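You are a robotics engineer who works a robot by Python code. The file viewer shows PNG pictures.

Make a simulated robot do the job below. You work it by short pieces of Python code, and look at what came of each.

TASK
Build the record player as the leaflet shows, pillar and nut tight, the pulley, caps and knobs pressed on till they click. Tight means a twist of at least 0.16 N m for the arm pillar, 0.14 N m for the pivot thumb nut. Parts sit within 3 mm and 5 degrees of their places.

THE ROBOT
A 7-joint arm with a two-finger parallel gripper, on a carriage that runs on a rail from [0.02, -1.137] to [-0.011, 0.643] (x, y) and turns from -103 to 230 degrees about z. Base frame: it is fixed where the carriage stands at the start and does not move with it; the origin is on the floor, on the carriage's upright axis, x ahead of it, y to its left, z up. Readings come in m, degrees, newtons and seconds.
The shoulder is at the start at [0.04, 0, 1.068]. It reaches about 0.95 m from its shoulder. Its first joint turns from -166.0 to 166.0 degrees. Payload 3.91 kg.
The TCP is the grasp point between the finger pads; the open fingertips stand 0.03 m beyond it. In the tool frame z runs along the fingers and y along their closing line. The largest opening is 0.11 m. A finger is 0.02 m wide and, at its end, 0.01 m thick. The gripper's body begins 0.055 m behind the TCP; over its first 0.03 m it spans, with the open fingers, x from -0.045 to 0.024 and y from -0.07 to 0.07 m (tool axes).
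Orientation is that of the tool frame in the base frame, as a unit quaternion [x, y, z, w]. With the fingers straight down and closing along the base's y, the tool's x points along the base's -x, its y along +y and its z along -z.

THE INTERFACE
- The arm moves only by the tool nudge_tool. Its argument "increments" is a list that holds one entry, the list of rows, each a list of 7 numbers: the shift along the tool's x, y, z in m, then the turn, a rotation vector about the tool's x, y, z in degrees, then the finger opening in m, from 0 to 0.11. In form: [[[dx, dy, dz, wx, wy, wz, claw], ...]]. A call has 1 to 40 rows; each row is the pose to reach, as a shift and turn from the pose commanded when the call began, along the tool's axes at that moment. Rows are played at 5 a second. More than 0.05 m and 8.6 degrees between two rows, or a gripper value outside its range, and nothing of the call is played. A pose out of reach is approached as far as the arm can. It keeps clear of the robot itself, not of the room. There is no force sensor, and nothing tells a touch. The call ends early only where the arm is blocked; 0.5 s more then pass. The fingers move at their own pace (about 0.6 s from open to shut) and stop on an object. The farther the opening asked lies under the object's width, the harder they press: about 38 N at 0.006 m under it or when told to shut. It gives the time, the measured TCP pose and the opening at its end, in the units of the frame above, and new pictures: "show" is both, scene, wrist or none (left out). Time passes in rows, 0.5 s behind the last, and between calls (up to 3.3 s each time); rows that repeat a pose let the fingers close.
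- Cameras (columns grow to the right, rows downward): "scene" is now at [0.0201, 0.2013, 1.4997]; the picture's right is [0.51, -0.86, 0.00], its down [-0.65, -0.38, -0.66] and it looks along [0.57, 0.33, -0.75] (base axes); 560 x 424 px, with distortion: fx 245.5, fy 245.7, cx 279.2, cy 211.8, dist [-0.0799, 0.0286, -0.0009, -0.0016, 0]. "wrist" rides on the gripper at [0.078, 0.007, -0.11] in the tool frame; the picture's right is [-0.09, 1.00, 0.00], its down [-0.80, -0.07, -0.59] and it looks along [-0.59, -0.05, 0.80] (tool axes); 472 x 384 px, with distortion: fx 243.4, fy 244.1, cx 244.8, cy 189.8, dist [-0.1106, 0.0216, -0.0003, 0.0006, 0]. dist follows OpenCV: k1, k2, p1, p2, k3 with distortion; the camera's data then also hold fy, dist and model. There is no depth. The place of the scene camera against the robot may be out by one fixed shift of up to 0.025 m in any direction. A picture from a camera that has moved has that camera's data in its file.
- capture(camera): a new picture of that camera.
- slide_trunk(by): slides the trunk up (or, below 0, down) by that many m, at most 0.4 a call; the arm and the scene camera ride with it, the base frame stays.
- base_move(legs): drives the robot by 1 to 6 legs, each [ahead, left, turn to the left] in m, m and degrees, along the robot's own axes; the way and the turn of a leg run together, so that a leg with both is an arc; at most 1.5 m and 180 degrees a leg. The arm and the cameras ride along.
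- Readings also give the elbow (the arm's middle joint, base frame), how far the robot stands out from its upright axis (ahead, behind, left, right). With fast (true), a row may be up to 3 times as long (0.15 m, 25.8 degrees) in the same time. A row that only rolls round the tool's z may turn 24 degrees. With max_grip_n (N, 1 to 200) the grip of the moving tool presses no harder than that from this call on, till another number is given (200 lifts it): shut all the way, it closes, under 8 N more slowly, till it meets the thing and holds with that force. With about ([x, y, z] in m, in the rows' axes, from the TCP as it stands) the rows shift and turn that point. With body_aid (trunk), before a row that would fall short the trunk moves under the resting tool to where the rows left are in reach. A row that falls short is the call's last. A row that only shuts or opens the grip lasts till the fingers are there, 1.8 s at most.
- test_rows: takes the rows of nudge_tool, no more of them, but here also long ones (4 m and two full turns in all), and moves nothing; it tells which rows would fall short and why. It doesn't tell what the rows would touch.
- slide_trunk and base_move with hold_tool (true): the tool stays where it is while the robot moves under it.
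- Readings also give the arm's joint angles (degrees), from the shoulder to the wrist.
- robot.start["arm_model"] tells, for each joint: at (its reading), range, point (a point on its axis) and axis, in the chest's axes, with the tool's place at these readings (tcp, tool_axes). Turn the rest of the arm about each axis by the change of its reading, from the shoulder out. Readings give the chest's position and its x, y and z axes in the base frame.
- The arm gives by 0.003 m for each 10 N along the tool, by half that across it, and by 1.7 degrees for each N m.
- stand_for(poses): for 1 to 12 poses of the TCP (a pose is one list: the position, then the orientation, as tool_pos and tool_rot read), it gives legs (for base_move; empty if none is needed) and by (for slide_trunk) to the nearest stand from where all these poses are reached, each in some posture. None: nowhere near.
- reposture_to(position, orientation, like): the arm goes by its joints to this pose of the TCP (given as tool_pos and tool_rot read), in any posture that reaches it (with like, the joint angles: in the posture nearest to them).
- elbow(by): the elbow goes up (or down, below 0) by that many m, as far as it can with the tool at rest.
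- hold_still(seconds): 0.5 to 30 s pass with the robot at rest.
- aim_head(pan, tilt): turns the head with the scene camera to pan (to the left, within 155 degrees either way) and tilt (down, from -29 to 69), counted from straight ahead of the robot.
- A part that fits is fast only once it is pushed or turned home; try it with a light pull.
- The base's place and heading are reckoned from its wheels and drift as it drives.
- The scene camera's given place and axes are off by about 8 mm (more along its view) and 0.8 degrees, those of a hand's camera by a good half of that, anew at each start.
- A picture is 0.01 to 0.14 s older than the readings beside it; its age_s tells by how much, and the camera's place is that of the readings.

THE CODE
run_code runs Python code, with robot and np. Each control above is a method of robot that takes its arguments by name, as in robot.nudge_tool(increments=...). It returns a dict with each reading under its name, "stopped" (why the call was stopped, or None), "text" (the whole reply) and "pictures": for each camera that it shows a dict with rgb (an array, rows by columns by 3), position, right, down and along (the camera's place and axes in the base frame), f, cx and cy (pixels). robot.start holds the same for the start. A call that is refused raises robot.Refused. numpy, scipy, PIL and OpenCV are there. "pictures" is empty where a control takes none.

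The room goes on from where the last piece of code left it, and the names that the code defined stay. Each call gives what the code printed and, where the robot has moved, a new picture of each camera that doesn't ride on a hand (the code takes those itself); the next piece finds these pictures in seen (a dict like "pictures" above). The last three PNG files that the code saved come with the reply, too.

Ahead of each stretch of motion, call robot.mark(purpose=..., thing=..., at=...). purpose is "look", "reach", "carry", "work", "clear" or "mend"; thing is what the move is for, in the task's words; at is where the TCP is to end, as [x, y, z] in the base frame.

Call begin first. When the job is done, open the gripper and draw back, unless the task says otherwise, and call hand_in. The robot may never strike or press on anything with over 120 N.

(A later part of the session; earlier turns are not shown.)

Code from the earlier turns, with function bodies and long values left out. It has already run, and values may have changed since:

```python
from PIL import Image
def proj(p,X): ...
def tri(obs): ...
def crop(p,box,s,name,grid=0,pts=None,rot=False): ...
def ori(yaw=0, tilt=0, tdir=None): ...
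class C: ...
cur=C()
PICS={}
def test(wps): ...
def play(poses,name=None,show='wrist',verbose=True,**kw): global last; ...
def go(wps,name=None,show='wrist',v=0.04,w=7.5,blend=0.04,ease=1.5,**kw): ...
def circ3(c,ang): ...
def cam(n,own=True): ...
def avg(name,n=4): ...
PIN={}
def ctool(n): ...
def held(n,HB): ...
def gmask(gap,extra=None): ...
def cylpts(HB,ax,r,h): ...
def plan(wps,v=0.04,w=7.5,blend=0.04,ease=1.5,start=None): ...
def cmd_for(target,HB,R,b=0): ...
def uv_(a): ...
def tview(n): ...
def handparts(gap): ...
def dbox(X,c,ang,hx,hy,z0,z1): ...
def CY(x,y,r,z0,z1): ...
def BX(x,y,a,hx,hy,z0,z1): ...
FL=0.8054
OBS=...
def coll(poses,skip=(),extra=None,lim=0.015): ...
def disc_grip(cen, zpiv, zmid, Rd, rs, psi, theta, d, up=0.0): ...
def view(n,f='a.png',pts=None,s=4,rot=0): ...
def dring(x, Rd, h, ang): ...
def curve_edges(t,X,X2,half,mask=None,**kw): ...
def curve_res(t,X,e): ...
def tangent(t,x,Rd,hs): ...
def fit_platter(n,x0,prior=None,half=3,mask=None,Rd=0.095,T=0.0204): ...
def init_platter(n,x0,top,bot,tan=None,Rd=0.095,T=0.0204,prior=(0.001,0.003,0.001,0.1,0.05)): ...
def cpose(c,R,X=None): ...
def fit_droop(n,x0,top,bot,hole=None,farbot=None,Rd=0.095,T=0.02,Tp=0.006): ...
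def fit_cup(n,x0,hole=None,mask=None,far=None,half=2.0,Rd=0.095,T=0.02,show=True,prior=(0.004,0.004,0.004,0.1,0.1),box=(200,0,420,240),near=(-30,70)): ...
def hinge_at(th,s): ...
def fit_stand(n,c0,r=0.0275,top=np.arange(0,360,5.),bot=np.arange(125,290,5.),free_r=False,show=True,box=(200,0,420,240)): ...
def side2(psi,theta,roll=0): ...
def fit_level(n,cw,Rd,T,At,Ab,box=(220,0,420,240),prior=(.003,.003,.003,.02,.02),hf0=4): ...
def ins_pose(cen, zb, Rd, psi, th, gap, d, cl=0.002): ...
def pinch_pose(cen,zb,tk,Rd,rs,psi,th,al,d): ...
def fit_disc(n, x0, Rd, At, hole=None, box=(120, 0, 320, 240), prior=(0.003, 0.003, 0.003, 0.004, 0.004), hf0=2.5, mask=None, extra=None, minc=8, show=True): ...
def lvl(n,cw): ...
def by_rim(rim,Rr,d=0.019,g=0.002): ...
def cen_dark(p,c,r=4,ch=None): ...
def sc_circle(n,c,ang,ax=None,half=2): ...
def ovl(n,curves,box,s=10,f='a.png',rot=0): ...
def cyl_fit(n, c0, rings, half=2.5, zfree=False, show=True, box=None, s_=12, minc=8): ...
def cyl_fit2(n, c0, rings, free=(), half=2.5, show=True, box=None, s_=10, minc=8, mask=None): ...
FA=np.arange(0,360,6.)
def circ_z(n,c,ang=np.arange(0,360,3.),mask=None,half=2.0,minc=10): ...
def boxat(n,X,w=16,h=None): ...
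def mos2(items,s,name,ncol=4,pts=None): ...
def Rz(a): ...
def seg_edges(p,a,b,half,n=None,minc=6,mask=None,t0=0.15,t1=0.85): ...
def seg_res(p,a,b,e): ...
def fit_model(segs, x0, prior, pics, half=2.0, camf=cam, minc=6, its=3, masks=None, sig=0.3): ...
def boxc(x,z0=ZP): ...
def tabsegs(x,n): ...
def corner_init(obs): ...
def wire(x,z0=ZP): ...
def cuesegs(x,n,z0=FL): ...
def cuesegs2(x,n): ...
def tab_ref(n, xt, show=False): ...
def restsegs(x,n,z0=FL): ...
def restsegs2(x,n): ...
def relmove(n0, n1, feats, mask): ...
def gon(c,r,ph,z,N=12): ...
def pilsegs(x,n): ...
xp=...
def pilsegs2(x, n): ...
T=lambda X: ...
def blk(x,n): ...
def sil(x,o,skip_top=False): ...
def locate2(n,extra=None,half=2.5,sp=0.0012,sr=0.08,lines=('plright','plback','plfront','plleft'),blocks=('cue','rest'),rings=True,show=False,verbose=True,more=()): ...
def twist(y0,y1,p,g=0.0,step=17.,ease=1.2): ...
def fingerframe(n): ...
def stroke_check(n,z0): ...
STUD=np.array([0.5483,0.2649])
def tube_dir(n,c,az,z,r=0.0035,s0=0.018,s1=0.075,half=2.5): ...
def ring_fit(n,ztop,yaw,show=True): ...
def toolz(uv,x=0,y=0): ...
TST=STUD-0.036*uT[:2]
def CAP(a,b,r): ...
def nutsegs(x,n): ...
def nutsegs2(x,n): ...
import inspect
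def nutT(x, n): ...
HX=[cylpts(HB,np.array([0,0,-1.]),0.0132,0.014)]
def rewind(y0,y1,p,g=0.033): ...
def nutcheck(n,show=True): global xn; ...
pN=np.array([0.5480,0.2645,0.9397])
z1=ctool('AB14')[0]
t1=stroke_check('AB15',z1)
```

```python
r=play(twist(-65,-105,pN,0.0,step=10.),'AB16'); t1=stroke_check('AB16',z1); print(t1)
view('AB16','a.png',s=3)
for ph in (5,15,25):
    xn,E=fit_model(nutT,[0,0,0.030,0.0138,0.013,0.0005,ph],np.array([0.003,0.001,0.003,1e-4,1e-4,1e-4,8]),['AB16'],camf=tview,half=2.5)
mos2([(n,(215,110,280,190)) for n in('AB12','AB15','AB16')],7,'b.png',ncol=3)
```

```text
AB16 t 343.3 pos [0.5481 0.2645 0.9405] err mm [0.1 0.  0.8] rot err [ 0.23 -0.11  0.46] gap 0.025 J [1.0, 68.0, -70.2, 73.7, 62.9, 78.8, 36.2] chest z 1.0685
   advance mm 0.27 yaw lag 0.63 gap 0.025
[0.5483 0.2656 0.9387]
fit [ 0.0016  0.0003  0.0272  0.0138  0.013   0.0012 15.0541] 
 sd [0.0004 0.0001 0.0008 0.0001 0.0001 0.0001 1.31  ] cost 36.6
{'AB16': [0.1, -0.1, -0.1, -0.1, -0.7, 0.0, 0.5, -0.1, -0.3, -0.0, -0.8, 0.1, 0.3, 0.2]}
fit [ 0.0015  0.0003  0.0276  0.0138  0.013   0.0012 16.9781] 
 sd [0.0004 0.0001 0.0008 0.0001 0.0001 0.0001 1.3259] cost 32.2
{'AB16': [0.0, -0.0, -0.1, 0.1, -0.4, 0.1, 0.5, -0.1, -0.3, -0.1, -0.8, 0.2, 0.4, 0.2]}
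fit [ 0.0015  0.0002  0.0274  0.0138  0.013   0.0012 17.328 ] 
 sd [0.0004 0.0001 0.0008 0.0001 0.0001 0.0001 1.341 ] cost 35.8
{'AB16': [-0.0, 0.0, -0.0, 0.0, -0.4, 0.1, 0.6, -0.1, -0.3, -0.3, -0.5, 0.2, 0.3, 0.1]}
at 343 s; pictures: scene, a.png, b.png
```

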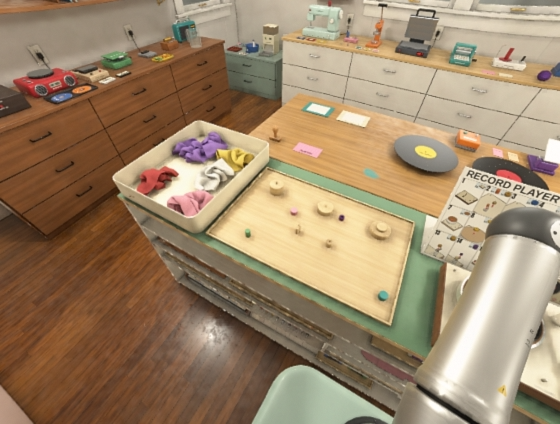

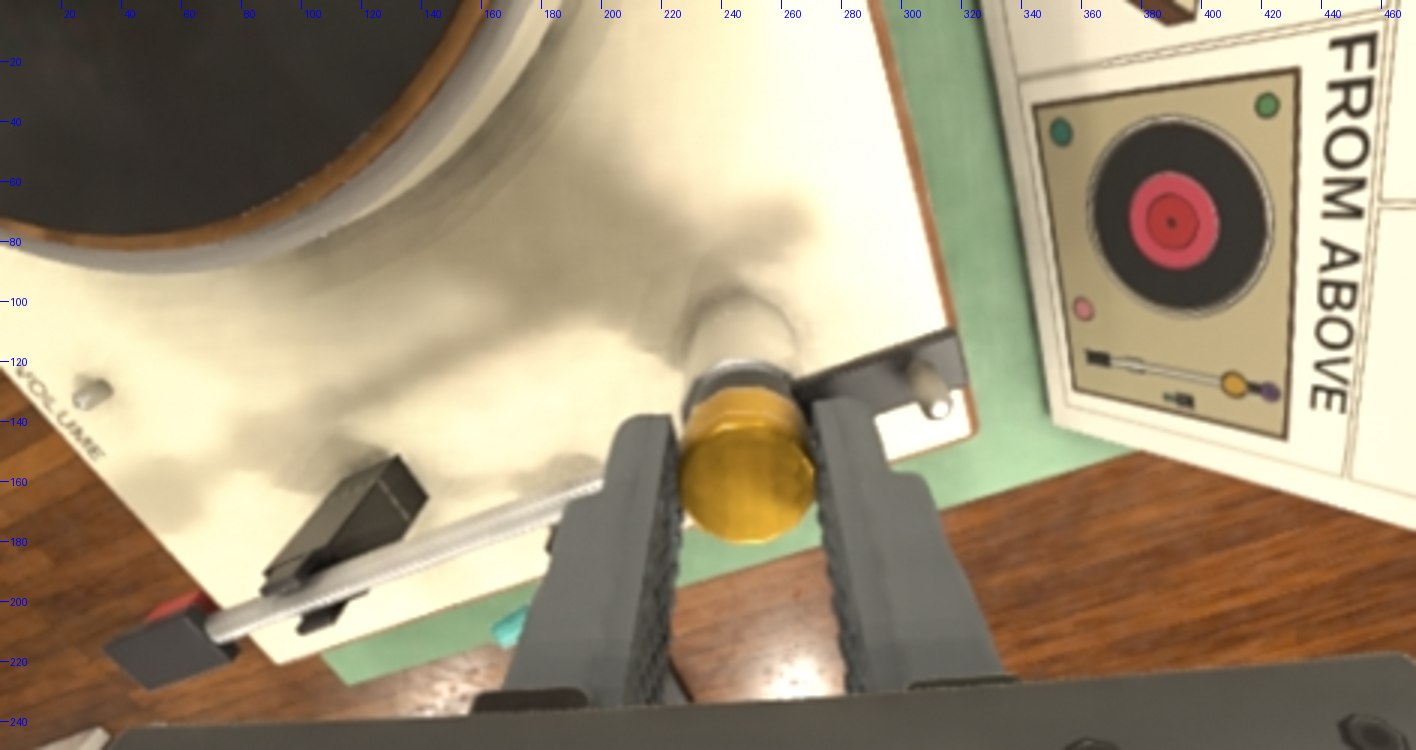

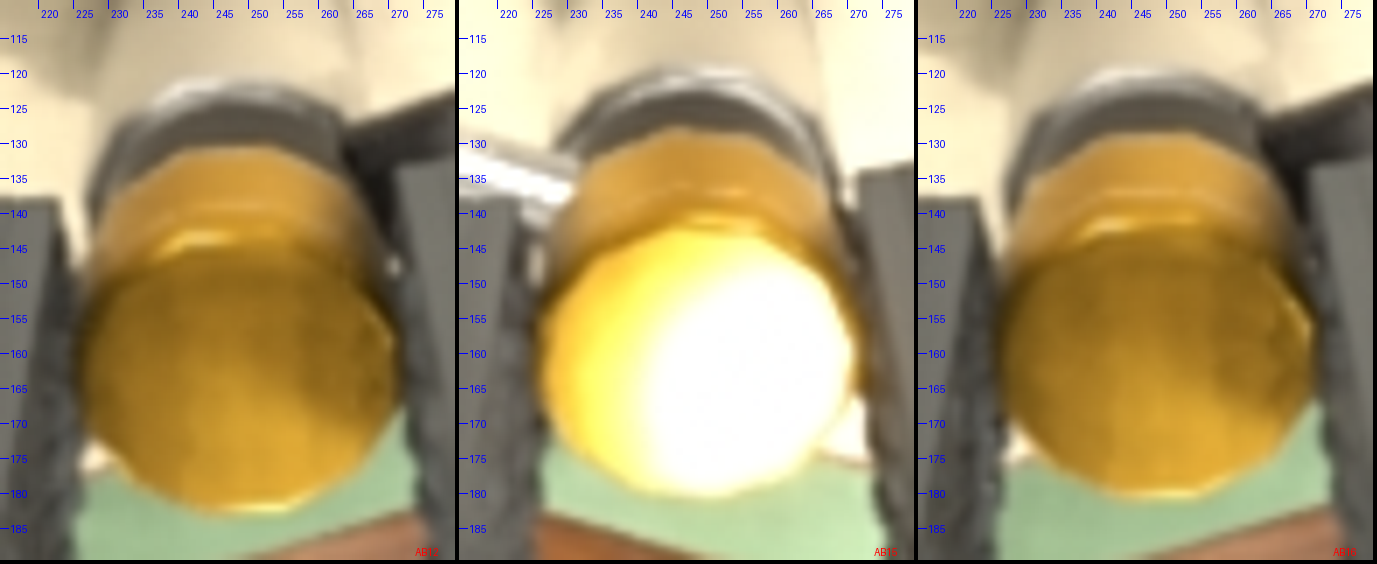

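```python
print(PIN, TST)
NS=['AB3','AB4','AB6','AB13','AB12','AB16','AB11','AB14']
mos2([(n,boxat(n,[0.5843,0.266,0.909],20)) for n in NS],8,'a.png',ncol=4,pts=np.array([[0.5843,0.266,0.917],[0.5843,0.266,0.902]]))
```

```text
{'spin': {'xy': array([0.4831, 0.4231]), 'obs': {'M1': array([[167.2337, 147.065 ],
       [166.4066, 150.064 ],
       [165.6063, 153.071 ],
       [164.7514, 156.0633],
       [163.9927, 159.082 ],
       [163.1835, 162.0865],
       [162.3997, 165.0973],
       [161.5707, 168.0947],
       [160.7696, 171.0983],
       [160.0176, 174.1134],
       [159.1468, 177.0947],
       [158.3726, 180.0996]]), 'W1': array([[ 56.8894, 130.8325],
       [ 54.592 , 132.3255],
       [ 52.3398, 133.9159],
       [ 50.0556, 135.4869],
       [ 47.7179, 137.0064],
       [ 45.4131, 138.6045],
       [ 43.0561, 140.1536],
       [ 40.743 , 141.7977],
       [ 38.3872, 143.4074],
       [ 36.0604, 145.0898]]), 'M2': array([[253.7472, 175.9976],
       [253.9808, 180.6855],
       [254.2616, 185.3824],
       [254.6293, 190.0851],
       [254.93  , 194.8004],
       [255.2078, 199.5247],
       [255.4588, 204.2572],
       [255.608 , 209.0003],
       [256.1037, 213.7306],
       [256.3492, 218.4766],
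       [256.4808, 223.2302],
       [256.8446, 227.9732]]), 'M3': array([[254.677 , 188.9787],
       [255.09  , 192.0665],
       [255.166 , 195.238 ],
       [255.405 , 198.4651],
       [255.5034, 201.7675],
       [255.685 , 205.1337],
       [256.0071, 208.562 ],
       [256.3406, 212.0618],
       [256.4047, 215.6512]]), 'M4': array([[256.0438, 204.2322],
       [256.322 , 207.6297],
       [256.4561, 211.1068],
       [256.6764, 214.6516],
       [257.0176, 218.2639]]), 'B4': array([[246.0835, 112.2538],
       [246.1046, 113.6168],
       [246.039 , 115.02  ],
       [246.0497, 116.4645],
       [246.0521, 117.9526],
       [246.1133, 119.4859],
       [246.1609, 121.0668],
       [246.1001, 122.6977],
       [246.1095, 124.3805],
       [246.1363, 126.1177]]), 'B5': array([[248.0186, 117.7463],
       [248.0477, 119.3101],
       [248.1221, 120.9219],
       [248.1244, 122.5875],
       [248.1255, 124.3072],
       [248.0593, 126.0856]]), 'I4': array([[253.6831, 188.1516],
       [254.2239, 198.6292],
       [254.4121, 201.4412],
       [254.6588, 204.3352],
       [254.8708, 207.319 ],
       [254.9064, 210.4031],
       [255.0097, 213.58  ],
       [255.3335, 216.8467]]), 'I5': array([[254.6324, 196.2365],
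       [254.842 , 204.8477],
       [254.9776, 207.8927],
       [255.2811, 211.0248],
       [255.4389, 214.2638],
       [255.4557, 217.6138]]), 'I6': array([[254.9763, 210.1167],
       [255.1975, 216.647 ]]), 'C7': array([[250.315 , 162.1716],
       [250.5663, 168.1754],
       [250.9051, 171.2756],
       [251.0422, 174.4633],
       [251.138 , 177.7321],
       [251.3174, 181.0779],
       [251.5682, 184.504 ],
       [251.7584, 188.0202],
       [251.9591, 191.6255],
       [252.2395, 195.3192],
       [252.4554, 199.1119],
       [252.508 , 203.0122],
       [252.6163, 207.0113]]), 'C8': array([[252.792 , 180.1917],
       [252.9798, 183.6086],
       [253.2118, 187.1096],
       [253.4395, 190.7005],
       [253.5635, 194.3901],
       [253.7981, 198.1687],
       [254.0779, 202.0435],
       [254.4012, 206.0176],
       [254.4626, 210.1123],
       [254.7316, 214.3035],
       [254.9151, 218.6119]])}}, 'idl': {'xy': array([0.4385, 0.4217]), 'obs': {'M1': array([[150.1918, 116.1904],
       [149.5001, 117.9369],
       [148.8086, 119.6813],
       [148.1093, 121.4204],
       [147.5089, 123.1956]]), 'W1': array([[ 37.1792, 100.5364],
       [ 35.6745, 101.3141],
       [ 34.144 , 102.0566],
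       [ 32.6051, 102.7968]]), 'M4': array([[251.8139, 178.8436],
       [252.0281, 183.2493],
       [252.2971, 187.7877]]), 'B4': array([[190.9199, 120.2828],
       [189.6576, 121.7426]]), 'B5': array([[188.2859, 126.5772],
       [187.0308, 128.3518],
       [186.9971, 130.8303]]), 'B6': array([[167.0924, 167.548 ],
       [165.1401, 171.0922],
       [163.1794, 174.8426]])}}, 'mot': {'xy': array([0.4141, 0.4213]), 'obs': {'M1': array([[140.5646,  92.1392],
       [139.8791,  93.4816],
       [139.1638,  94.8066],
       [138.4722,  96.1426]]), 'M2': array([[245.8978, 111.983 ],
       [245.9936, 113.7403],
       [245.9939, 117.2518],
       [246.0334, 118.9981]])}}, 'vol': {'xy': array([0.3712, 0.3196]), 'obs': {'M2': array([[74.1257, 63.0974],
       [72.7561, 64.46  ],
       [71.3712, 65.8095],
       [69.9907, 67.1661]]), 'M1': array([[16.5881, 58.4304],
       [15.3582, 59.2621],
       [14.2098, 60.2211],
       [12.9995, 61.0951]]), 'M3': array([[61.1121, 74.7358],
       [59.7179, 76.1354],
       [58.3027, 77.5577],
       [56.8186, 78.9561]]), 'M4': array([[48.665 , 89.923 ],
       [47.1124, 91.5904],
       [45.5485, 93.2985],
       [43.8256, 94.9076]]), 'B4': array([[148.6936, 209.9702],
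       [148.2683, 210.9925],
       [147.8777, 212.0425],
       [147.4714, 213.0969]]), 'B5': array([[144.8138, 219.4996],
       [144.2607, 220.5841],
       [143.7759, 221.7131],
       [143.3238, 222.8705]]), 'I4': array([[72.3714, 42.3062],
       [70.7948, 42.6544],
       [69.174 , 42.9165],
       [67.4985, 43.0358]]), 'I5': array([[58.8356, 40.8951],
       [57.002 , 41.233 ],
       [55.1162, 41.4712],
       [53.1632, 41.5186]]), 'I6': array([[40.7162, 43.7278],
       [38.4798, 43.9529],
       [36.2039, 44.2481],
       [33.8607, 44.4462]]), 'C7': array([[36.2966,  8.288 ],
       [34.3546,  8.9288],
       [32.3368,  9.488 ]]), 'C8': array([[24.7424, 11.9332],
       [22.6102, 12.7906],
       [20.4013, 13.5845],
       [18.0972, 14.2736]])}}, 'spd': {'xy': array([0.3673, 0.5099]), 'obs': {'M2': array([[397.7746,  24.4944],
       [398.7925,  25.2368],
       [399.7986,  25.9949],
       [400.8018,  26.758 ]]), 'M1': array([[233.3989,  17.    ],
       [233.251 ,  18.1705],
       [233.1354,  19.3372],
       [232.9859,  20.5   ]]), 'W1': array([[80.    , 25.4993],
       [79.0025, 25.529 ],
       [78.0026, 25.6025],
       [77.0001, 25.6818]]), 'M3': array([[411.4777,  32.4248],
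       [413.0457,  33.5622],
       [414.4961,  34.9169],
       [416.1854,  36.008 ]]), 'M4': array([[426.4228,  45.3377],
       [428.2969,  46.6509],
       [430.042 ,  48.2041],
       [431.9593,  49.606 ]])}}, 'stud': {'xy': array([0.5481, 0.2646]), 'obs': {'T3': array([[136.717 , 183.452 ],
       [136.1353, 185.3613],
       [135.3883, 187.2313]]), 'T4': array([[130.7572, 201.338 ],
       [129.9154, 203.4275],
       [129.2039, 205.6046]]), 'M1': array([[ 76.5941, 189.846 ],
       [ 75.8494, 191.5555],
       [ 75.1959, 193.3309],
       [ 74.4613, 195.0866]]), 'M2': array([[121.6002, 220.948 ],
       [120.7842, 223.1218],
       [119.9285, 225.3121]]), 'R3': array([[326.4735,  90.0593],
       [324.1527,  89.9839],
       [321.8332,  90.1021],
       [319.5121,  90.148 ]]), 'L2': array([[31.8952,  7.2528],
       [29.7305,  9.914 ],
       [27.4659, 12.5934],
       [24.6801, 14.9597]])}}} [0.5843 0.266 ]
at 343 s; pictures: a.png
```

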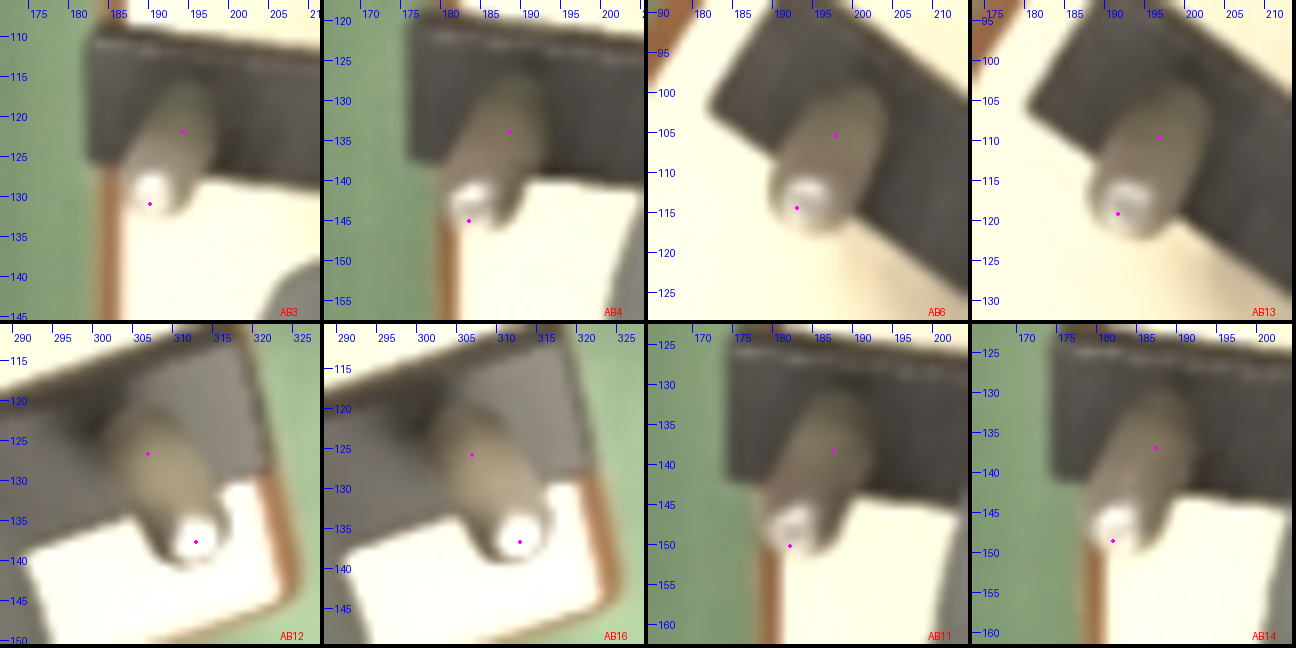

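```python
def tailsegs(x,n):
    # az, w, zt, zb, Lend, ds, rs, off
    az,w,zt,zb,Le,ds,rs,off=x; u=np.r_[uv_(az)[:2],0]; v=np.array([-u[1],u[0],0]); c=np.r_[STUD[:2],0]+off*v; Z=np.array([0,0,1.])
    o=np.array(cam(n)['position']); s=np.sign((o-c)@v); S=[]
    a0=0.024
    S.append((c+a0*u+s*w*v+zb*Z,c+(Le-0.003)*u+s*w*v+zb*Z))      # near lower edge
    S.append((c+0.022*u-s*w*v+zt*Z,c+0.029*u-s*w*v+zt*Z))      # far top edge
    S.append((c+Le*u-0.003*v+zt*Z,c+Le*u+0.003*v+zt*Z))      # end edge
    q=c+ds*u; d=q-o; lat=np.array([-d[1],d[0],0]); lat/=np.linalg.norm(lat)
    for k in(1,-1): S.append((q+k*rs*lat+0.903*Z,q+k*rs*lat+0.913*Z))
    return S
NS=['AB4','AB6','AB13','AB12','AB16','AB11','AB14']
xt,E=fit_model(tailsegs,[1.75,0.0055,0.901,0.896,0.044,0.036,0.003,0],np.array([2,0.001,0.003,0.003,0.003,0.002,0.0005,0.0003]),NS,half=2.0,minc=5)
u=np.r_[uv_(xt[0])[:2],0]; v=np.array([-u[1],u[0],0]); TSTf=STUD[:2]+xt[5]*u[:2]+xt[7]*v[:2]; print(TSTf)
ims=[]
for n in NS:
    crop(PICS[n],boxat(n,[*TSTf,0.905],20),8,'t.bmp',grid=5,pts=np.vstack([proj(cam(n),np.linspace(a,b,6)) for a,b in tailsegs(xt,n)]+[proj(cam(n),circ3([*TSTf,xt[2],xt[6]],np.arange(0,360,30)))])); ims.append(np.array(Image.open('t.bmp')))
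ims.append(ims[0]*0); Image.fromarray(np.vstack([np.hstack(ims[:4]),np.hstack(ims[4:])])).save('a.png')
print(tri([(cam('AB6'),(194.3,113.3)),(cam('AB13'),(192.7,118)),(cam('AB12'),(312.3,137)),(cam('AB16'),(312.2,136)),(cam('AB3'),(190.3,129.5))]))
print(tri([(cam('AB6'),(199.2,103.5)),(cam('AB13'),(197.7,107.5)),(cam('AB12'),(306,125.5)),(cam('AB16'),(306,124.5)),(cam('AB3'),(194.7,120.2))]))
```

```text
fit [ 1.4116  0.0055  0.8991  0.8944  0.0447  0.036   0.003  -0.0001] 
 sd [0.3529 0.0002 0.0004 0.0005 0.0001 0.     0.     0.0002] cost 40.0
{'AB4': [0.1, 0.4, -0.2, -0.0, 0.0], 'AB6': [-0.1, -0.2, -0.2, -0.4, -0.4], 'AB13': [-0.1, -0.1, -0.1, -0.2, 0.2], 'AB12': [0.1, 0.1, 0.9, 0.0, -0.4], 'AB16': [-0.2, 0.0, 0.6, -0.1, -0.3], 'AB11': [0.1, 0.0, -0.1, 0.2, 0.1], 'AB14': [-0.1, 0.2, -0.2, -0.1, 0.2]}
[0.5843 0.2657]
(array([0.5843, 0.2657, 0.9155]), [array([-0.2, -0.1]), array([ 0. , -0.1]), array([ 0.1, -0. ]), array([0.2, 0. ]), array([0.5, 0.2])])
(array([0.5844, 0.2657, 0.8992]), [array([-0.2,  0. ]), array([0.2, 0.1]), array([ 0.2, -0.1]), array([0.2, 0. ]), array([ 0.3, -0.1])])
at 343 s; pictures: a.png
```

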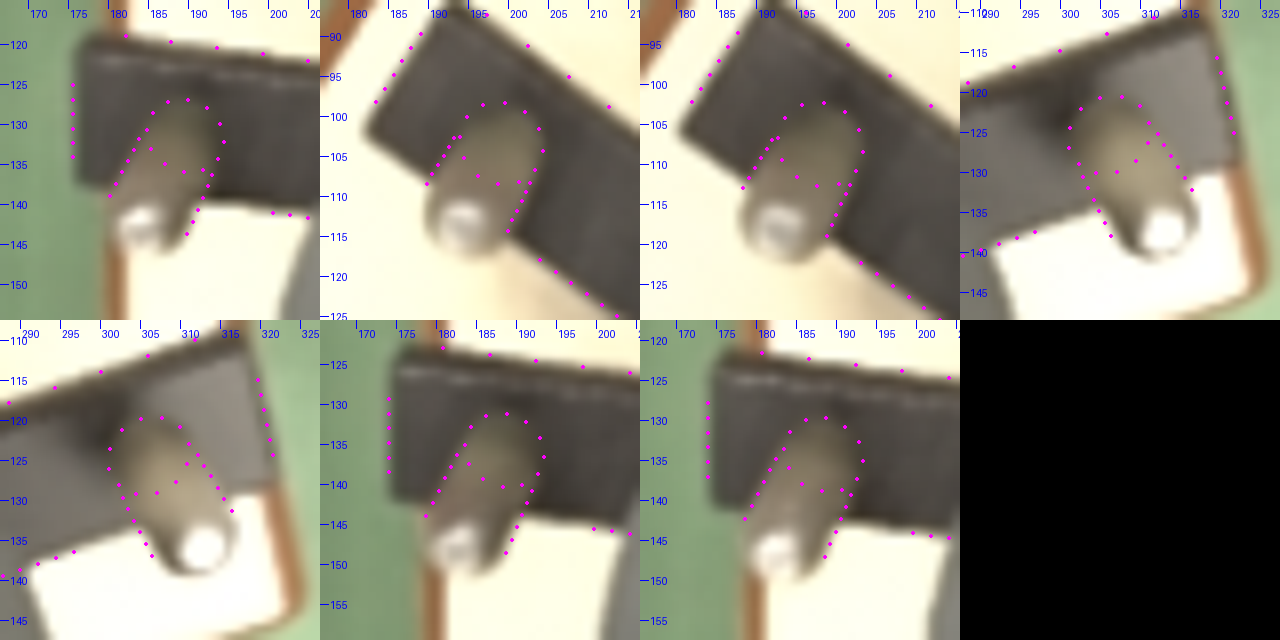

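```python
TST=np.array([0.5843,0.2657]); ZTB=0.8992
def seenin(X,maxd=0.32,names=None):
    out=[]
    for n,p in PICS.items():
        if n.startswith('s_') or 'gap' not in p: continue
        q=cam(n); d=np.array(X)-q['position']
        if d@q['along']<0.05 or np.linalg.norm(d)>maxd: continue
        uv=proj(q,X)
        if not(12<uv[0]<460 and 12<uv[1]<225): continue
        if gmask(p['gap'])[int(uv[1]),int(uv[0])]: continue
        out.append((round(float(np.linalg.norm(d)),3),n))
    return sorted(out)
Xp=[0.624,0.895,0.813]; S=seenin(Xp); print(S)
mos2([(n,boxat(n,Xp,24)) for d,n in S[:8]],7,'a.png',ncol=4)
```

```text
[(0.198, 'AA2'), (0.218, 'AA1'), (0.224, 'AA3'), (0.233, 'S2'), (0.242, 'S1'), (0.255, 'S3'), (0.285, 'Z1')]
at 343 s; pictures: a.png
```

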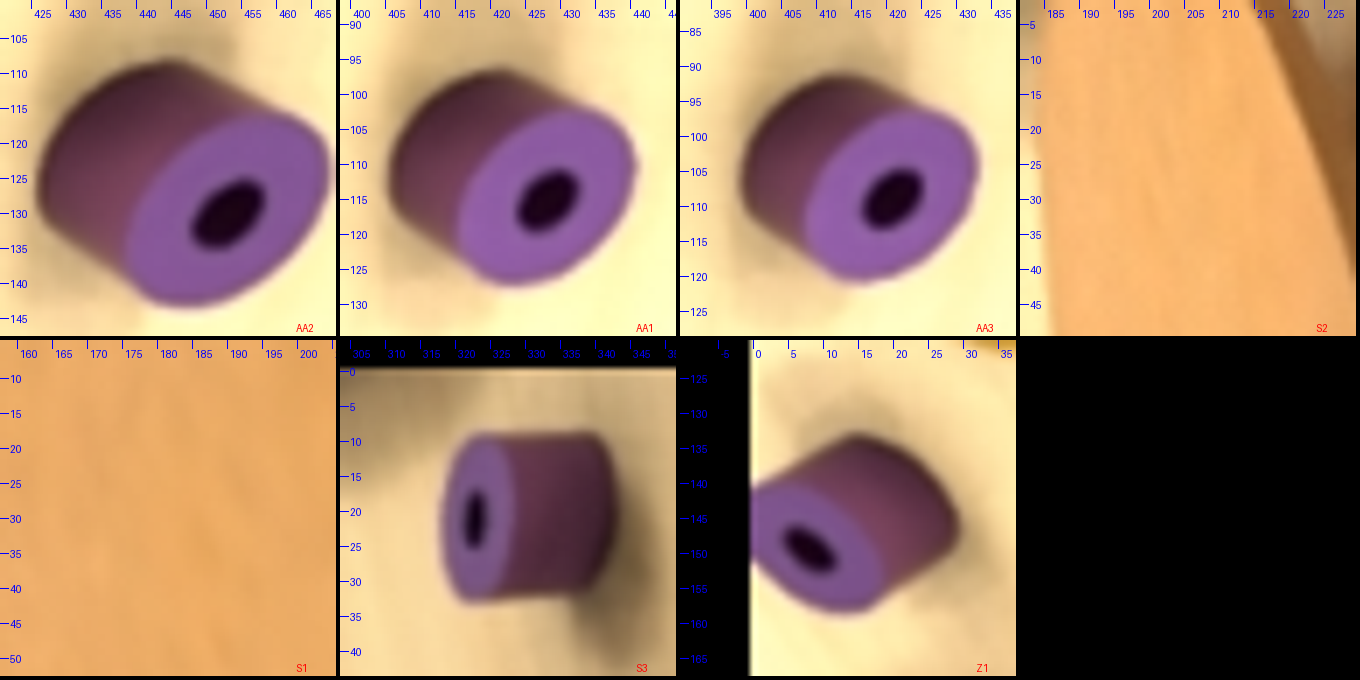

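```python
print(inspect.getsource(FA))
def azto(n,xy): o=cam(n)['position']; return np.degrees(np.arctan2(o[1]-xy[1],o[0]-xy[0]))
def fitcyl(n,c0,hole=None,free='hr',show=False,half=2.5,near=70,**kw):
    az=azto(n,c0)
    rings=[(0,1,az+np.arange(-near,near+1,6.)),(1,1,az+180+np.arange(-80,81,6.)),(1,1,az+np.arange(-60,61,8.))]
    if hole: rings.append((1,-hole,np.arange(0,360,20.)))
    return cyl_fit2(n,c0,rings,free=free,show=show,half=half,**kw)
for n in('AA2','AA1','AA3','S3'): xp=fitcyl(n,[0.624,0.895,FL,0.015,0.011],hole=0.0037,half=3)
print(xp); 
print({k:round(float(f(np.array([[0.624,0.895,0.812]])).min()),4) for k,f in OBS.items() if f(np.array([[0.624,0.895,0.812]])).min()<0.09})
```

```text
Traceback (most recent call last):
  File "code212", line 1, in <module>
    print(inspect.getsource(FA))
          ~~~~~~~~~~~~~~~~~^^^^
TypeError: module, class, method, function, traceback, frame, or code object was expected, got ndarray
at 343 s; pictures: none, as the robot has not moved
```

```python
def azto(n,xy): o=cam(n)['position']; return np.degrees(np.arctan2(o[1]-xy[1],o[0]-xy[0]))
def fitcyl(n,c0,hole=None,free='hr',show=False,half=2.5,near=70,**kw):
    az=azto(n,c0)
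    rings=[(0,1,az+np.arange(-near,near+1,6.)),(1,1,az+180+np.arange(-80,81,6.)),(1,1,az+np.arange(-60,61,8.))]
    if hole: rings.append((1,-hole,np.arange(0,360,20.)))
    return cyl_fit2(n,c0,rings,free=free,show=show,half=half,**kw)
for n in('AA2','AA1','S3','AA3'): xp=fitcyl(n,[0.624,0.895,FL,0.015,0.011],hole=0.0037,half=3,show=True)
print({k:round(float(f(np.array([[0.624,0.895,0.812]])).min()),4) for k,f in OBS.items() if f(np.array([[0.624,0.895,0.812]])).min()<0.09})
```

```text
AA2 fit [ 0.6416  0.8862  0.8054 -0.0034  0.0106] n [3, 27, 14, 18] cost 8.4 res [-0.03, 0.03, -0.05, 0.12]
AA1 fit [0.6243 0.8943 0.8054 0.0136 0.0094] n [24, 27, 15, 18] cost 24.6 res [0.01, -0.01, -0.07, 0.77]
S3 fit [0.6231 0.8957 0.8054 0.0138 0.0093] n [24, 27, 13, 18] cost 24.6 res [-0.0, -0.03, -0.04, 0.64]
AA3 fit [0.6244 0.8942 0.8054 0.0135 0.0094] n [24, 27, 14, 18] cost 22.4 res [0.02, -0.01, 0.01, 0.7]
{'floor': 0.0066, 'table': 0.011, 'nut': 0.0435, 'purple': -0.009, 'mat': 0.0416}
at 343 s; pictures: a.png
```

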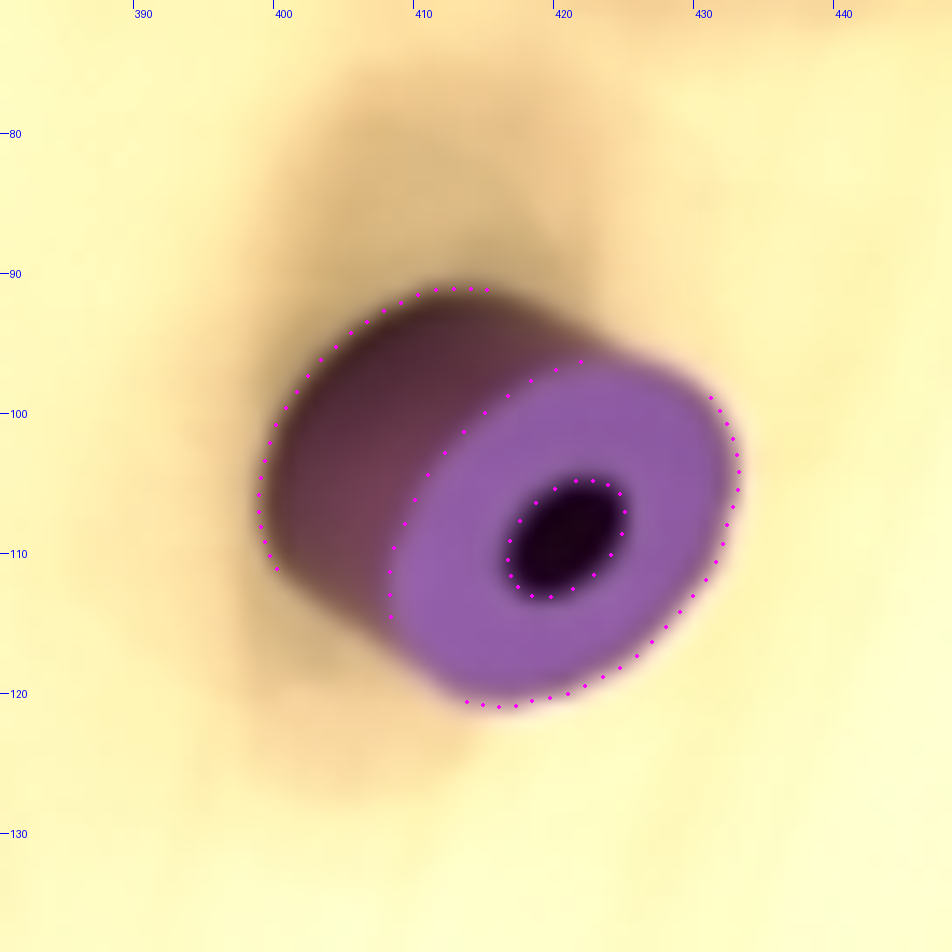

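```python
PUR=np.array([0.624,0.8947]); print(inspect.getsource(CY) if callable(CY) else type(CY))
Ra=ori(30); hov=np.array([*PUR,0.866])
wps=[(cur.p,cur.R,0.034),(cur.p+[0,0,0.04],cur.R,None),(np.array([0.56,0.40,1.0]),ori(-75),None),(np.array([0.61,0.83,0.96]),ori(20),None),(hov+[0,0,0.025],Ra,None),(hov,Ra,None)]
P=[(cur.p.copy(),cur.R,0.034)]+plan(wps[1:],0.04,7.5,0.04,start=(cur.p,cur.R,0.034)); print(len(P)); print(coll(P+[(np.array([*PUR,0.8374]),Ra,0.034)],skip=('nut',),lim=0.03)); print(test(wps))
```

```text
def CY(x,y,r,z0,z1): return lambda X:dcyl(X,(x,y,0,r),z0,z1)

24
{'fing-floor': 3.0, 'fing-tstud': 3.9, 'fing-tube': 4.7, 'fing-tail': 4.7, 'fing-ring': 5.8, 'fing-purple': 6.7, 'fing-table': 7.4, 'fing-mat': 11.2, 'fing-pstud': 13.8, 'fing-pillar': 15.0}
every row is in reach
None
at 343 s; pictures: scene
```

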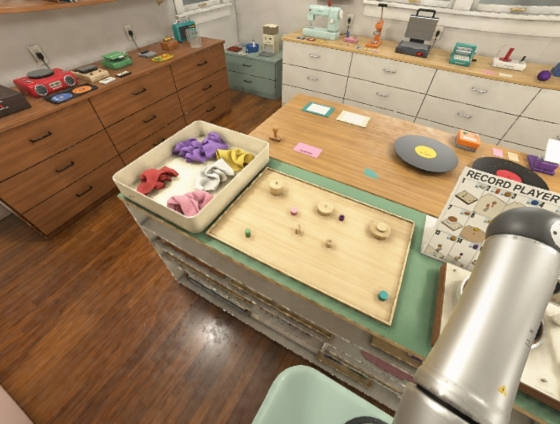

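```python
robot.mark(purpose='clear',thing='pivot thumb nut',at=list(cur.p+[0,0,0.05]))
wps[1]=(cur.p+[0,0,0.05],cur.R,None)
P=[(cur.p.copy(),cur.R,0.034)]+plan(wps[1:],0.04,7.5,0.04,start=(cur.p,cur.R,0.034))
print([np.round((q[0]-cur.p)*1e3,1) for q in P[:5]])
robot.mark(purpose='reach',thing='purple counterweight',at=[*PUR,0.8374])
r=play(P,'AC1'); avg('AC1')
xp=fitcyl('AC1',[*PUR,FL,0.0137,0.0094],hole=0.0032,half=3,show=True); print(ctool('AC1')[0])
view('AC1','b.png',s=3)
```

```text
[array([0., 0., 0.]), array([ 0. ,  0. , 12.9]), array([ 0.6,  6.5, 45.8]), array([ 3.1, 34.6, 52.6]), array([ 6. , 67.3, 55.1])]
AC1 t 348.8 pos [0.6249 0.8944 0.8643] err mm [ 0.9 -0.3 -1.7] rot err [-0.19 -0.17  0.13] gap 0.0338 J [-49.0, 66.1, -48.5, 69.0, 48.8, 65.0, -31.8] chest z 1.0672
AC1 fit [0.625  0.8948 0.8054 0.0134 0.0093] n [24, 27, 15, 18] cost 4.5 res [0.0, 0.03, -0.06, 0.01]
[0.6258 0.8946 0.8627]
at 349 s; pictures: scene, a.png, b.png
```

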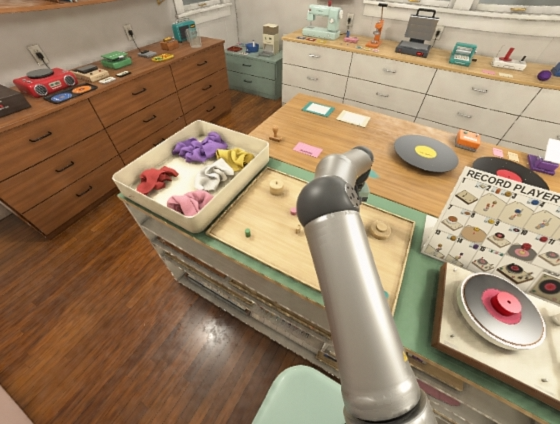

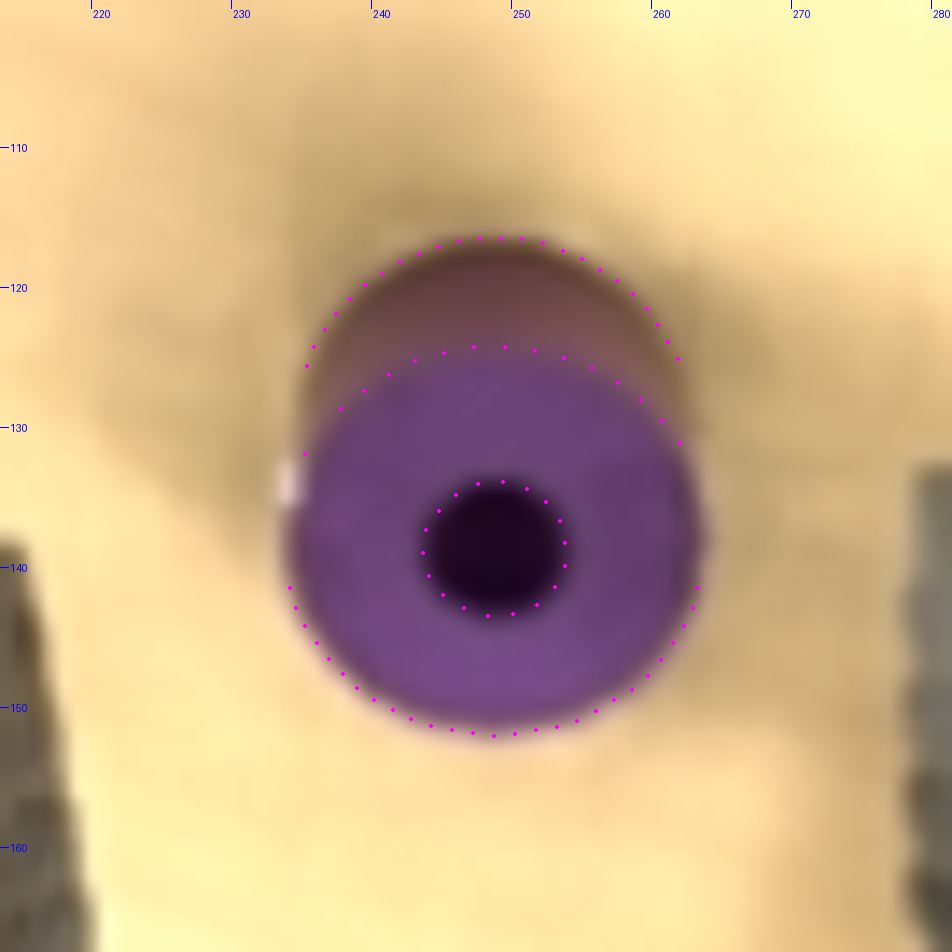

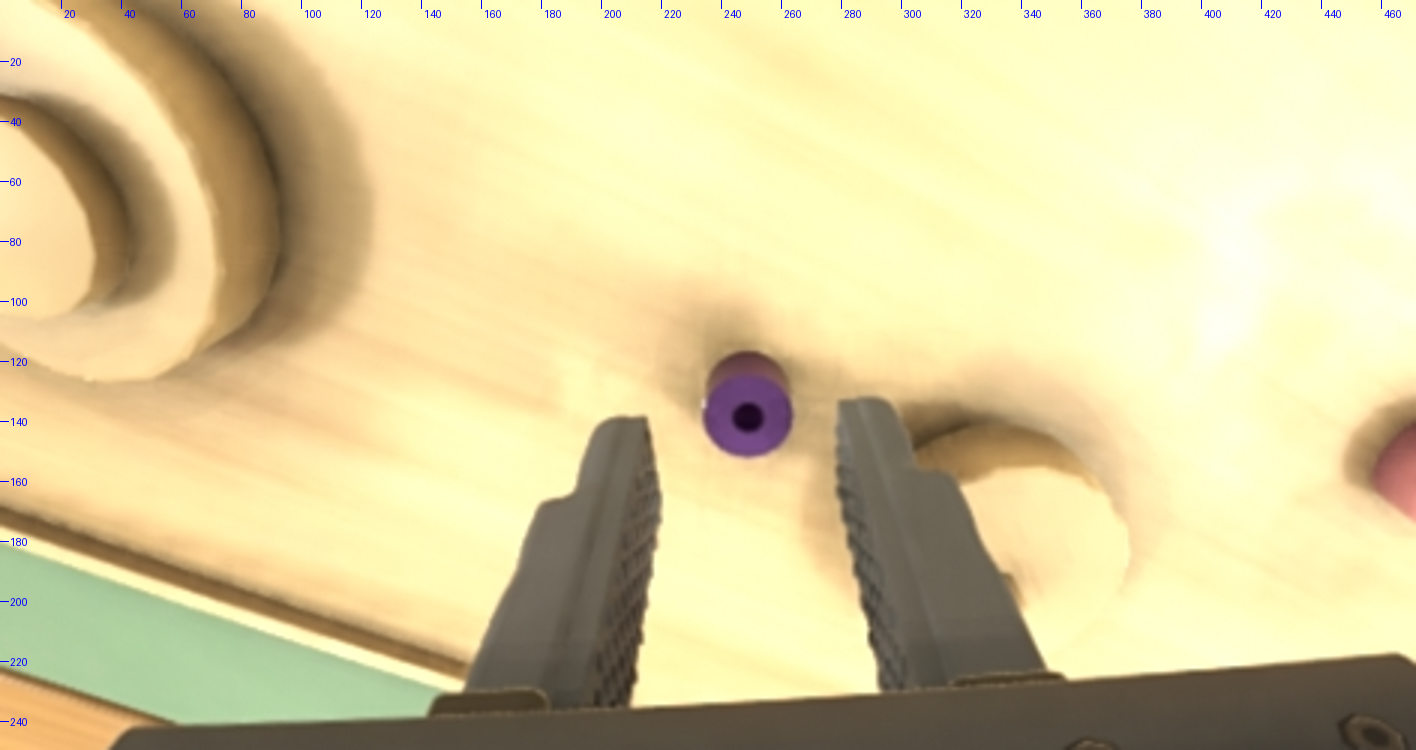

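```python
t_=ctool('AC1')[0]; d=np.r_[xp[:2]-t_[:2],0]; pg=cur.p+d; pg[2]=0.8391
P=plan([(pg,Ra,None)],0.012,7.5,0.005)+[(pg,Ra,0.0)]
r=play(P,'AC2'); avg('AC2'); print(ctool('AC2')[0])
xp2=fitcyl('AC2',[*xp[:2],FL,0.0135,0.0093],hole=0.0032,half=2.5,free='zh',show=True,near=50,mask=None)
t_,R_=ctool('AC2'); print('HB',R_.inv().apply(xp2[:3]-t_))
```

```text
AC2 t 350.4 pos [0.623  0.894  0.8376] err mm [-0.2 -0.9 -1.5] rot err [-0.22 -0.06  0.13] gap 0.0173 J [-49.1, 68.2, -48.1, 69.6, 50.6, 63.0, -32.8] chest z 1.0671
[0.6222 0.8942 0.8372]
AC2 fit [0.6241 0.8951 0.8055 0.014  0.0093] n [15, 25, 13, 18] cost 10.2 res [-0.06, 0.07, -0.16, -0.04]
HB [-0.0022  0.      0.0317]
at 350 s; pictures: scene, a.png
```

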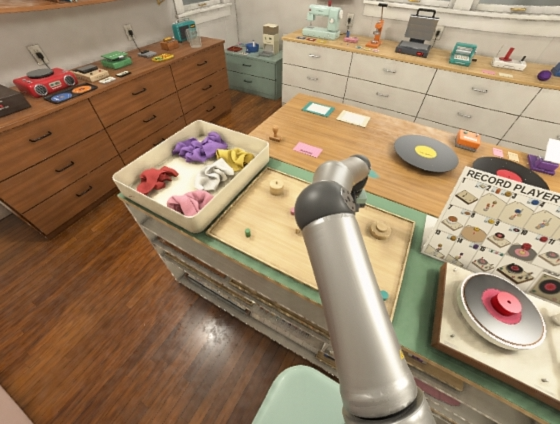

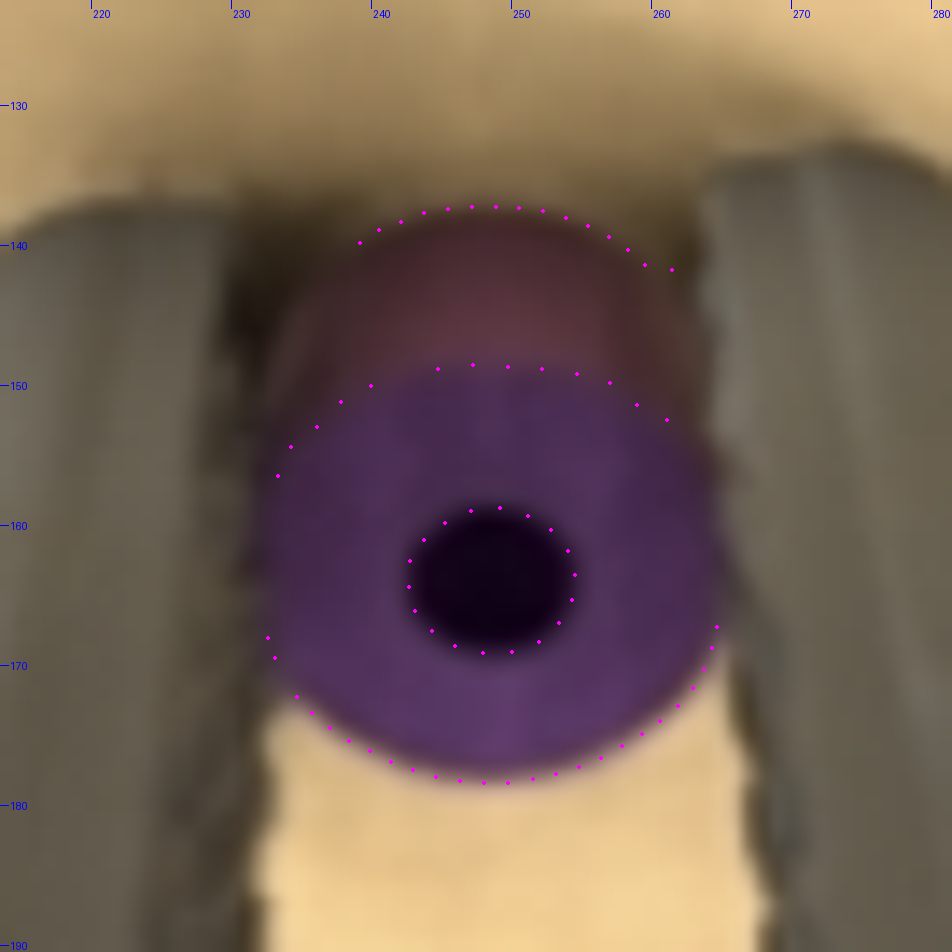

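```python
HB=np.array([-0.0022,0,0.0317]); HP=cylpts(HB,np.array([0,0,-1.]),0.0094,0.014); HX=[HP]
OBS['nut']=CY(*STUD[:2],0.0132,0.907,0.922); OBS.pop('purple')
Rn=ori(2); hov=cmd_for([*TST,0.928],HB,Rn)
wps=[(cur.p+[0,0,0.05],cur.R,None),(np.array([0.612,0.80,0.965]),ori(27),None),(np.array([0.586,0.32,0.99]),ori(4),None),(hov+[0,0,0.015],Rn,None),(hov,Rn,None)]
P=plan(wps,0.04,7.5,0.04); print(len(P)); print(coll(P[1:]+[(cmd_for([*TST,ZTB],HB,Rn),Rn,0.03)],extra=HP,lim=0.03))
robot.mark(purpose='carry',thing='purple counterweight',at=list(cmd_for([*TST,ZTB],HB,Rn)))
r=play(P,'AC3'); avg('AC3'); O=locate2('AC3',HX)
print('held',held('AC3',HB),'TST',TST)
view('AC3','a.png',s=3)
p=cam('AC3'); crop(p,(205,90,295,190),9,'b.png',grid=10,pts=np.vstack([proj(p,circ3([*TST,z,0.003],np.arange(0,360,30))) for z in(ZTB,0.914)]+[proj(p,circ3([*held('AC3',HB)+[0,0,z],0.0093],np.arange(0,360,15))) for z in(0,0.014)]))
```

```text
20
{'held-tail': -5.1, 'held-tstud': 6.1, 'fing-tail': 8.8, 'fing-tstud': 11.9, 'held-pillar': 13.0, 'held-nut': 13.4, 'fing-nut': 13.7, 'held-ring': 14.6, 'fing-pillar': 15.1, 'fing-ring': 15.9, 'held-tube': 23.3, 'held-pstud': 23.6, 'fing-pstud': 23.9, 'fing-tube': 24.4}
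AC3 t 355.0 pos [0.5809 0.2637 0.9576] err mm [-1.2 -1.9 -2.1] rot err [-0.34 -0.01 -0.17] gap 0.0173 J [7.3, 62.2, -55.9, 64.1, 48.8, 75.7, -59.6] chest z 1.0664
locate AC3 [0.18 0.74 0.67] [0.   0.   0.03] sd [0.18 0.19 0.27] {'plright': 0.0, 'plback': -0.0, 'cue2': -0.0, 'plat': -0.0} track [-0.26 -1.3  -2.87]
held [0.584  0.2642 0.9251] TST [0.5843 0.2657]
at 355 s; pictures: scene, a.png, b.png
```

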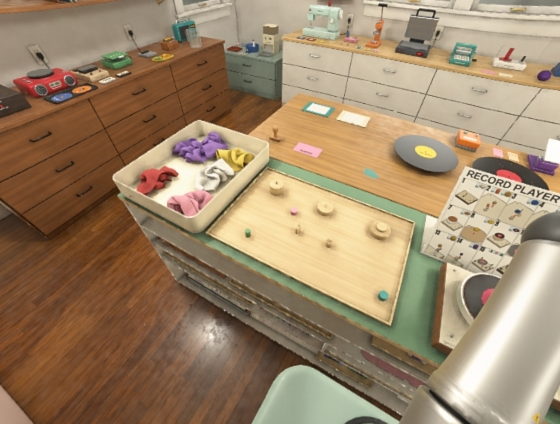

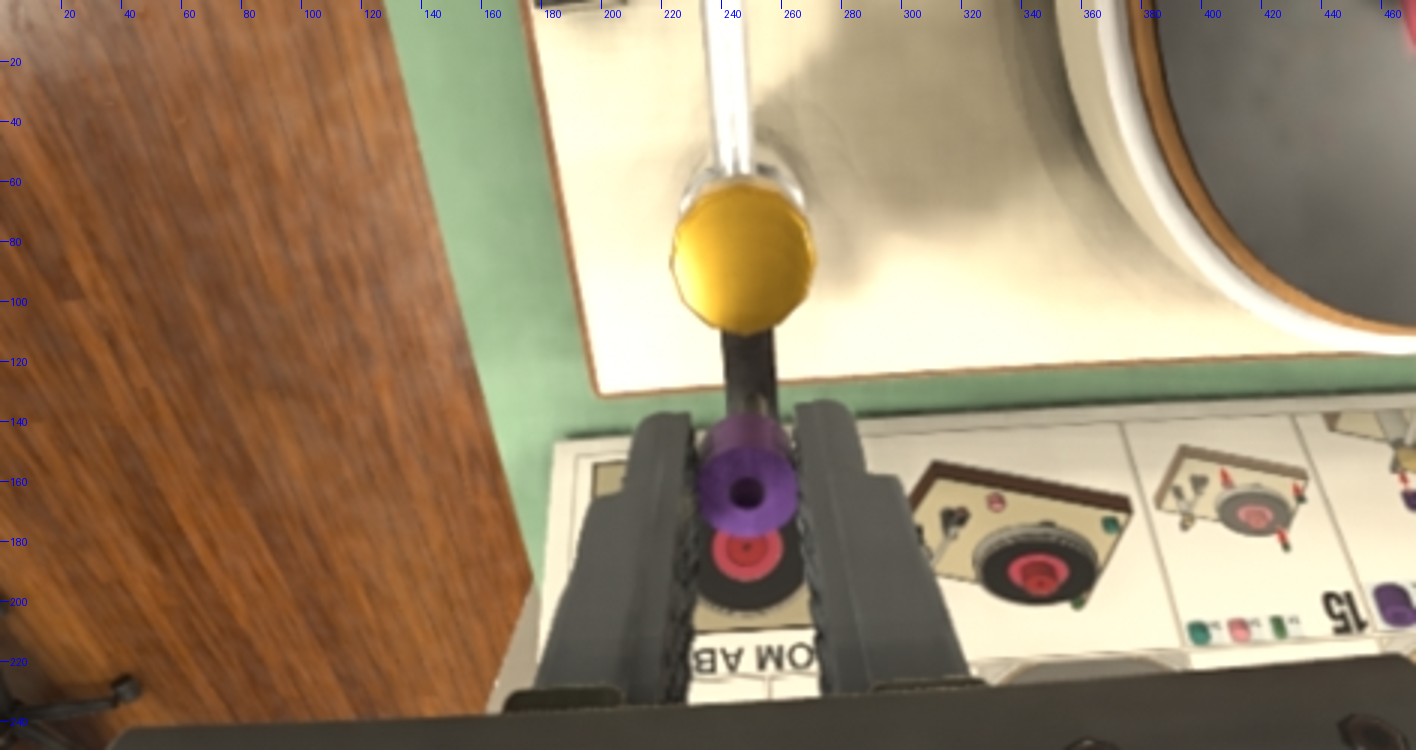

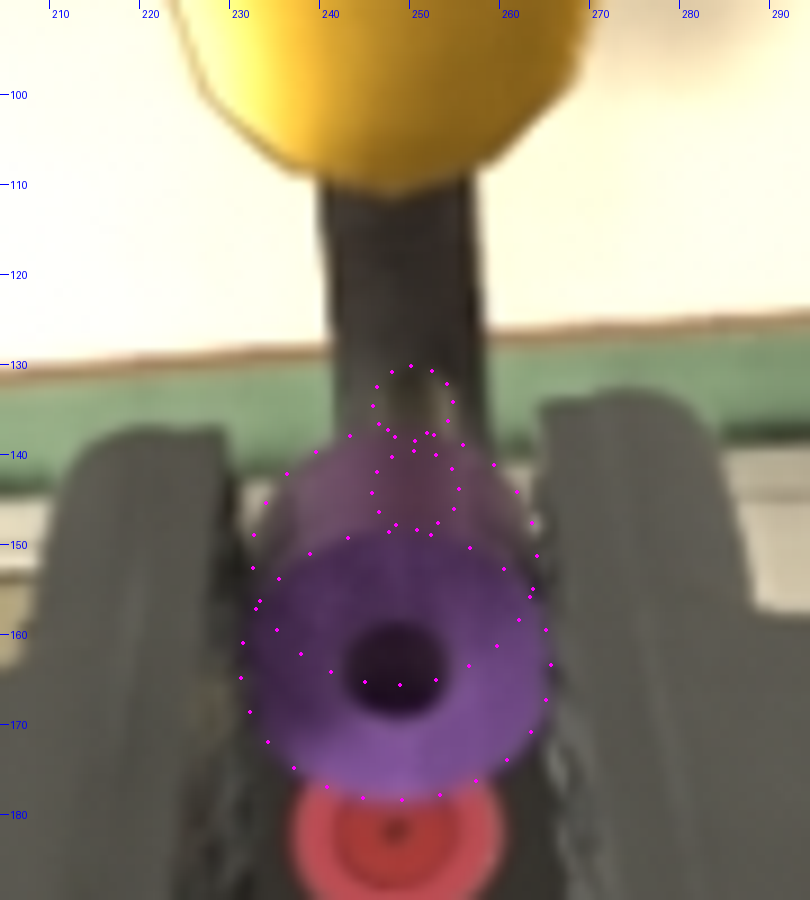

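```python
h=held('AC3',HB); d=np.r_[TST-h[:2],0]
p1=cur.p+d+[0,0,-0.005]; p2=cur.p+d+[0,0,0.9095-h[2]]
r=go([(p1,Rn,None),(p2,Rn,None)],'AC4',v=0.005,blend=0.002); avg('AC4'); O=locate2('AC4',HX)
print('held',held('AC4',HB),'TST',TST)
def showp(n,pin,zs,r=0.0093,hh=0.014,f='b.png'):
    p=cam(n); crop(p,(205,90,295,200),9,f,grid=10,pts=np.vstack([proj(p,circ3([*pin,z,0.003],np.arange(0,360,30))) for z in zs]+[proj(p,circ3([*held(n,HB)+[0,0,z],r],np.arange(0,360,15))) for z in(0,hh)]))
showp('AC4',TST,(ZTB,))
```

```text
AC4 t 356.4 pos [0.5822 0.2673 0.943 ] err mm [-0.2  0.2 -1.1] rot err [-0.34 -0.01 -0.17] gap 0.0173 J [6.9, 62.9, -55.1, 65.2, 49.1, 74.0, -59.8] chest z 1.0664
locate AC4 [-0.59  0.14 -0.8 ] [0.   0.   0.03] sd [0.24 0.19 0.23] {'plright': -0.0, 'plback': -0.0, 'plat': -0.0} track [-0.03  0.58 -1.75]
held [0.5846 0.2676 0.9106] TST [0.5843 0.2657]
at 356 s; pictures: scene, b.png
```

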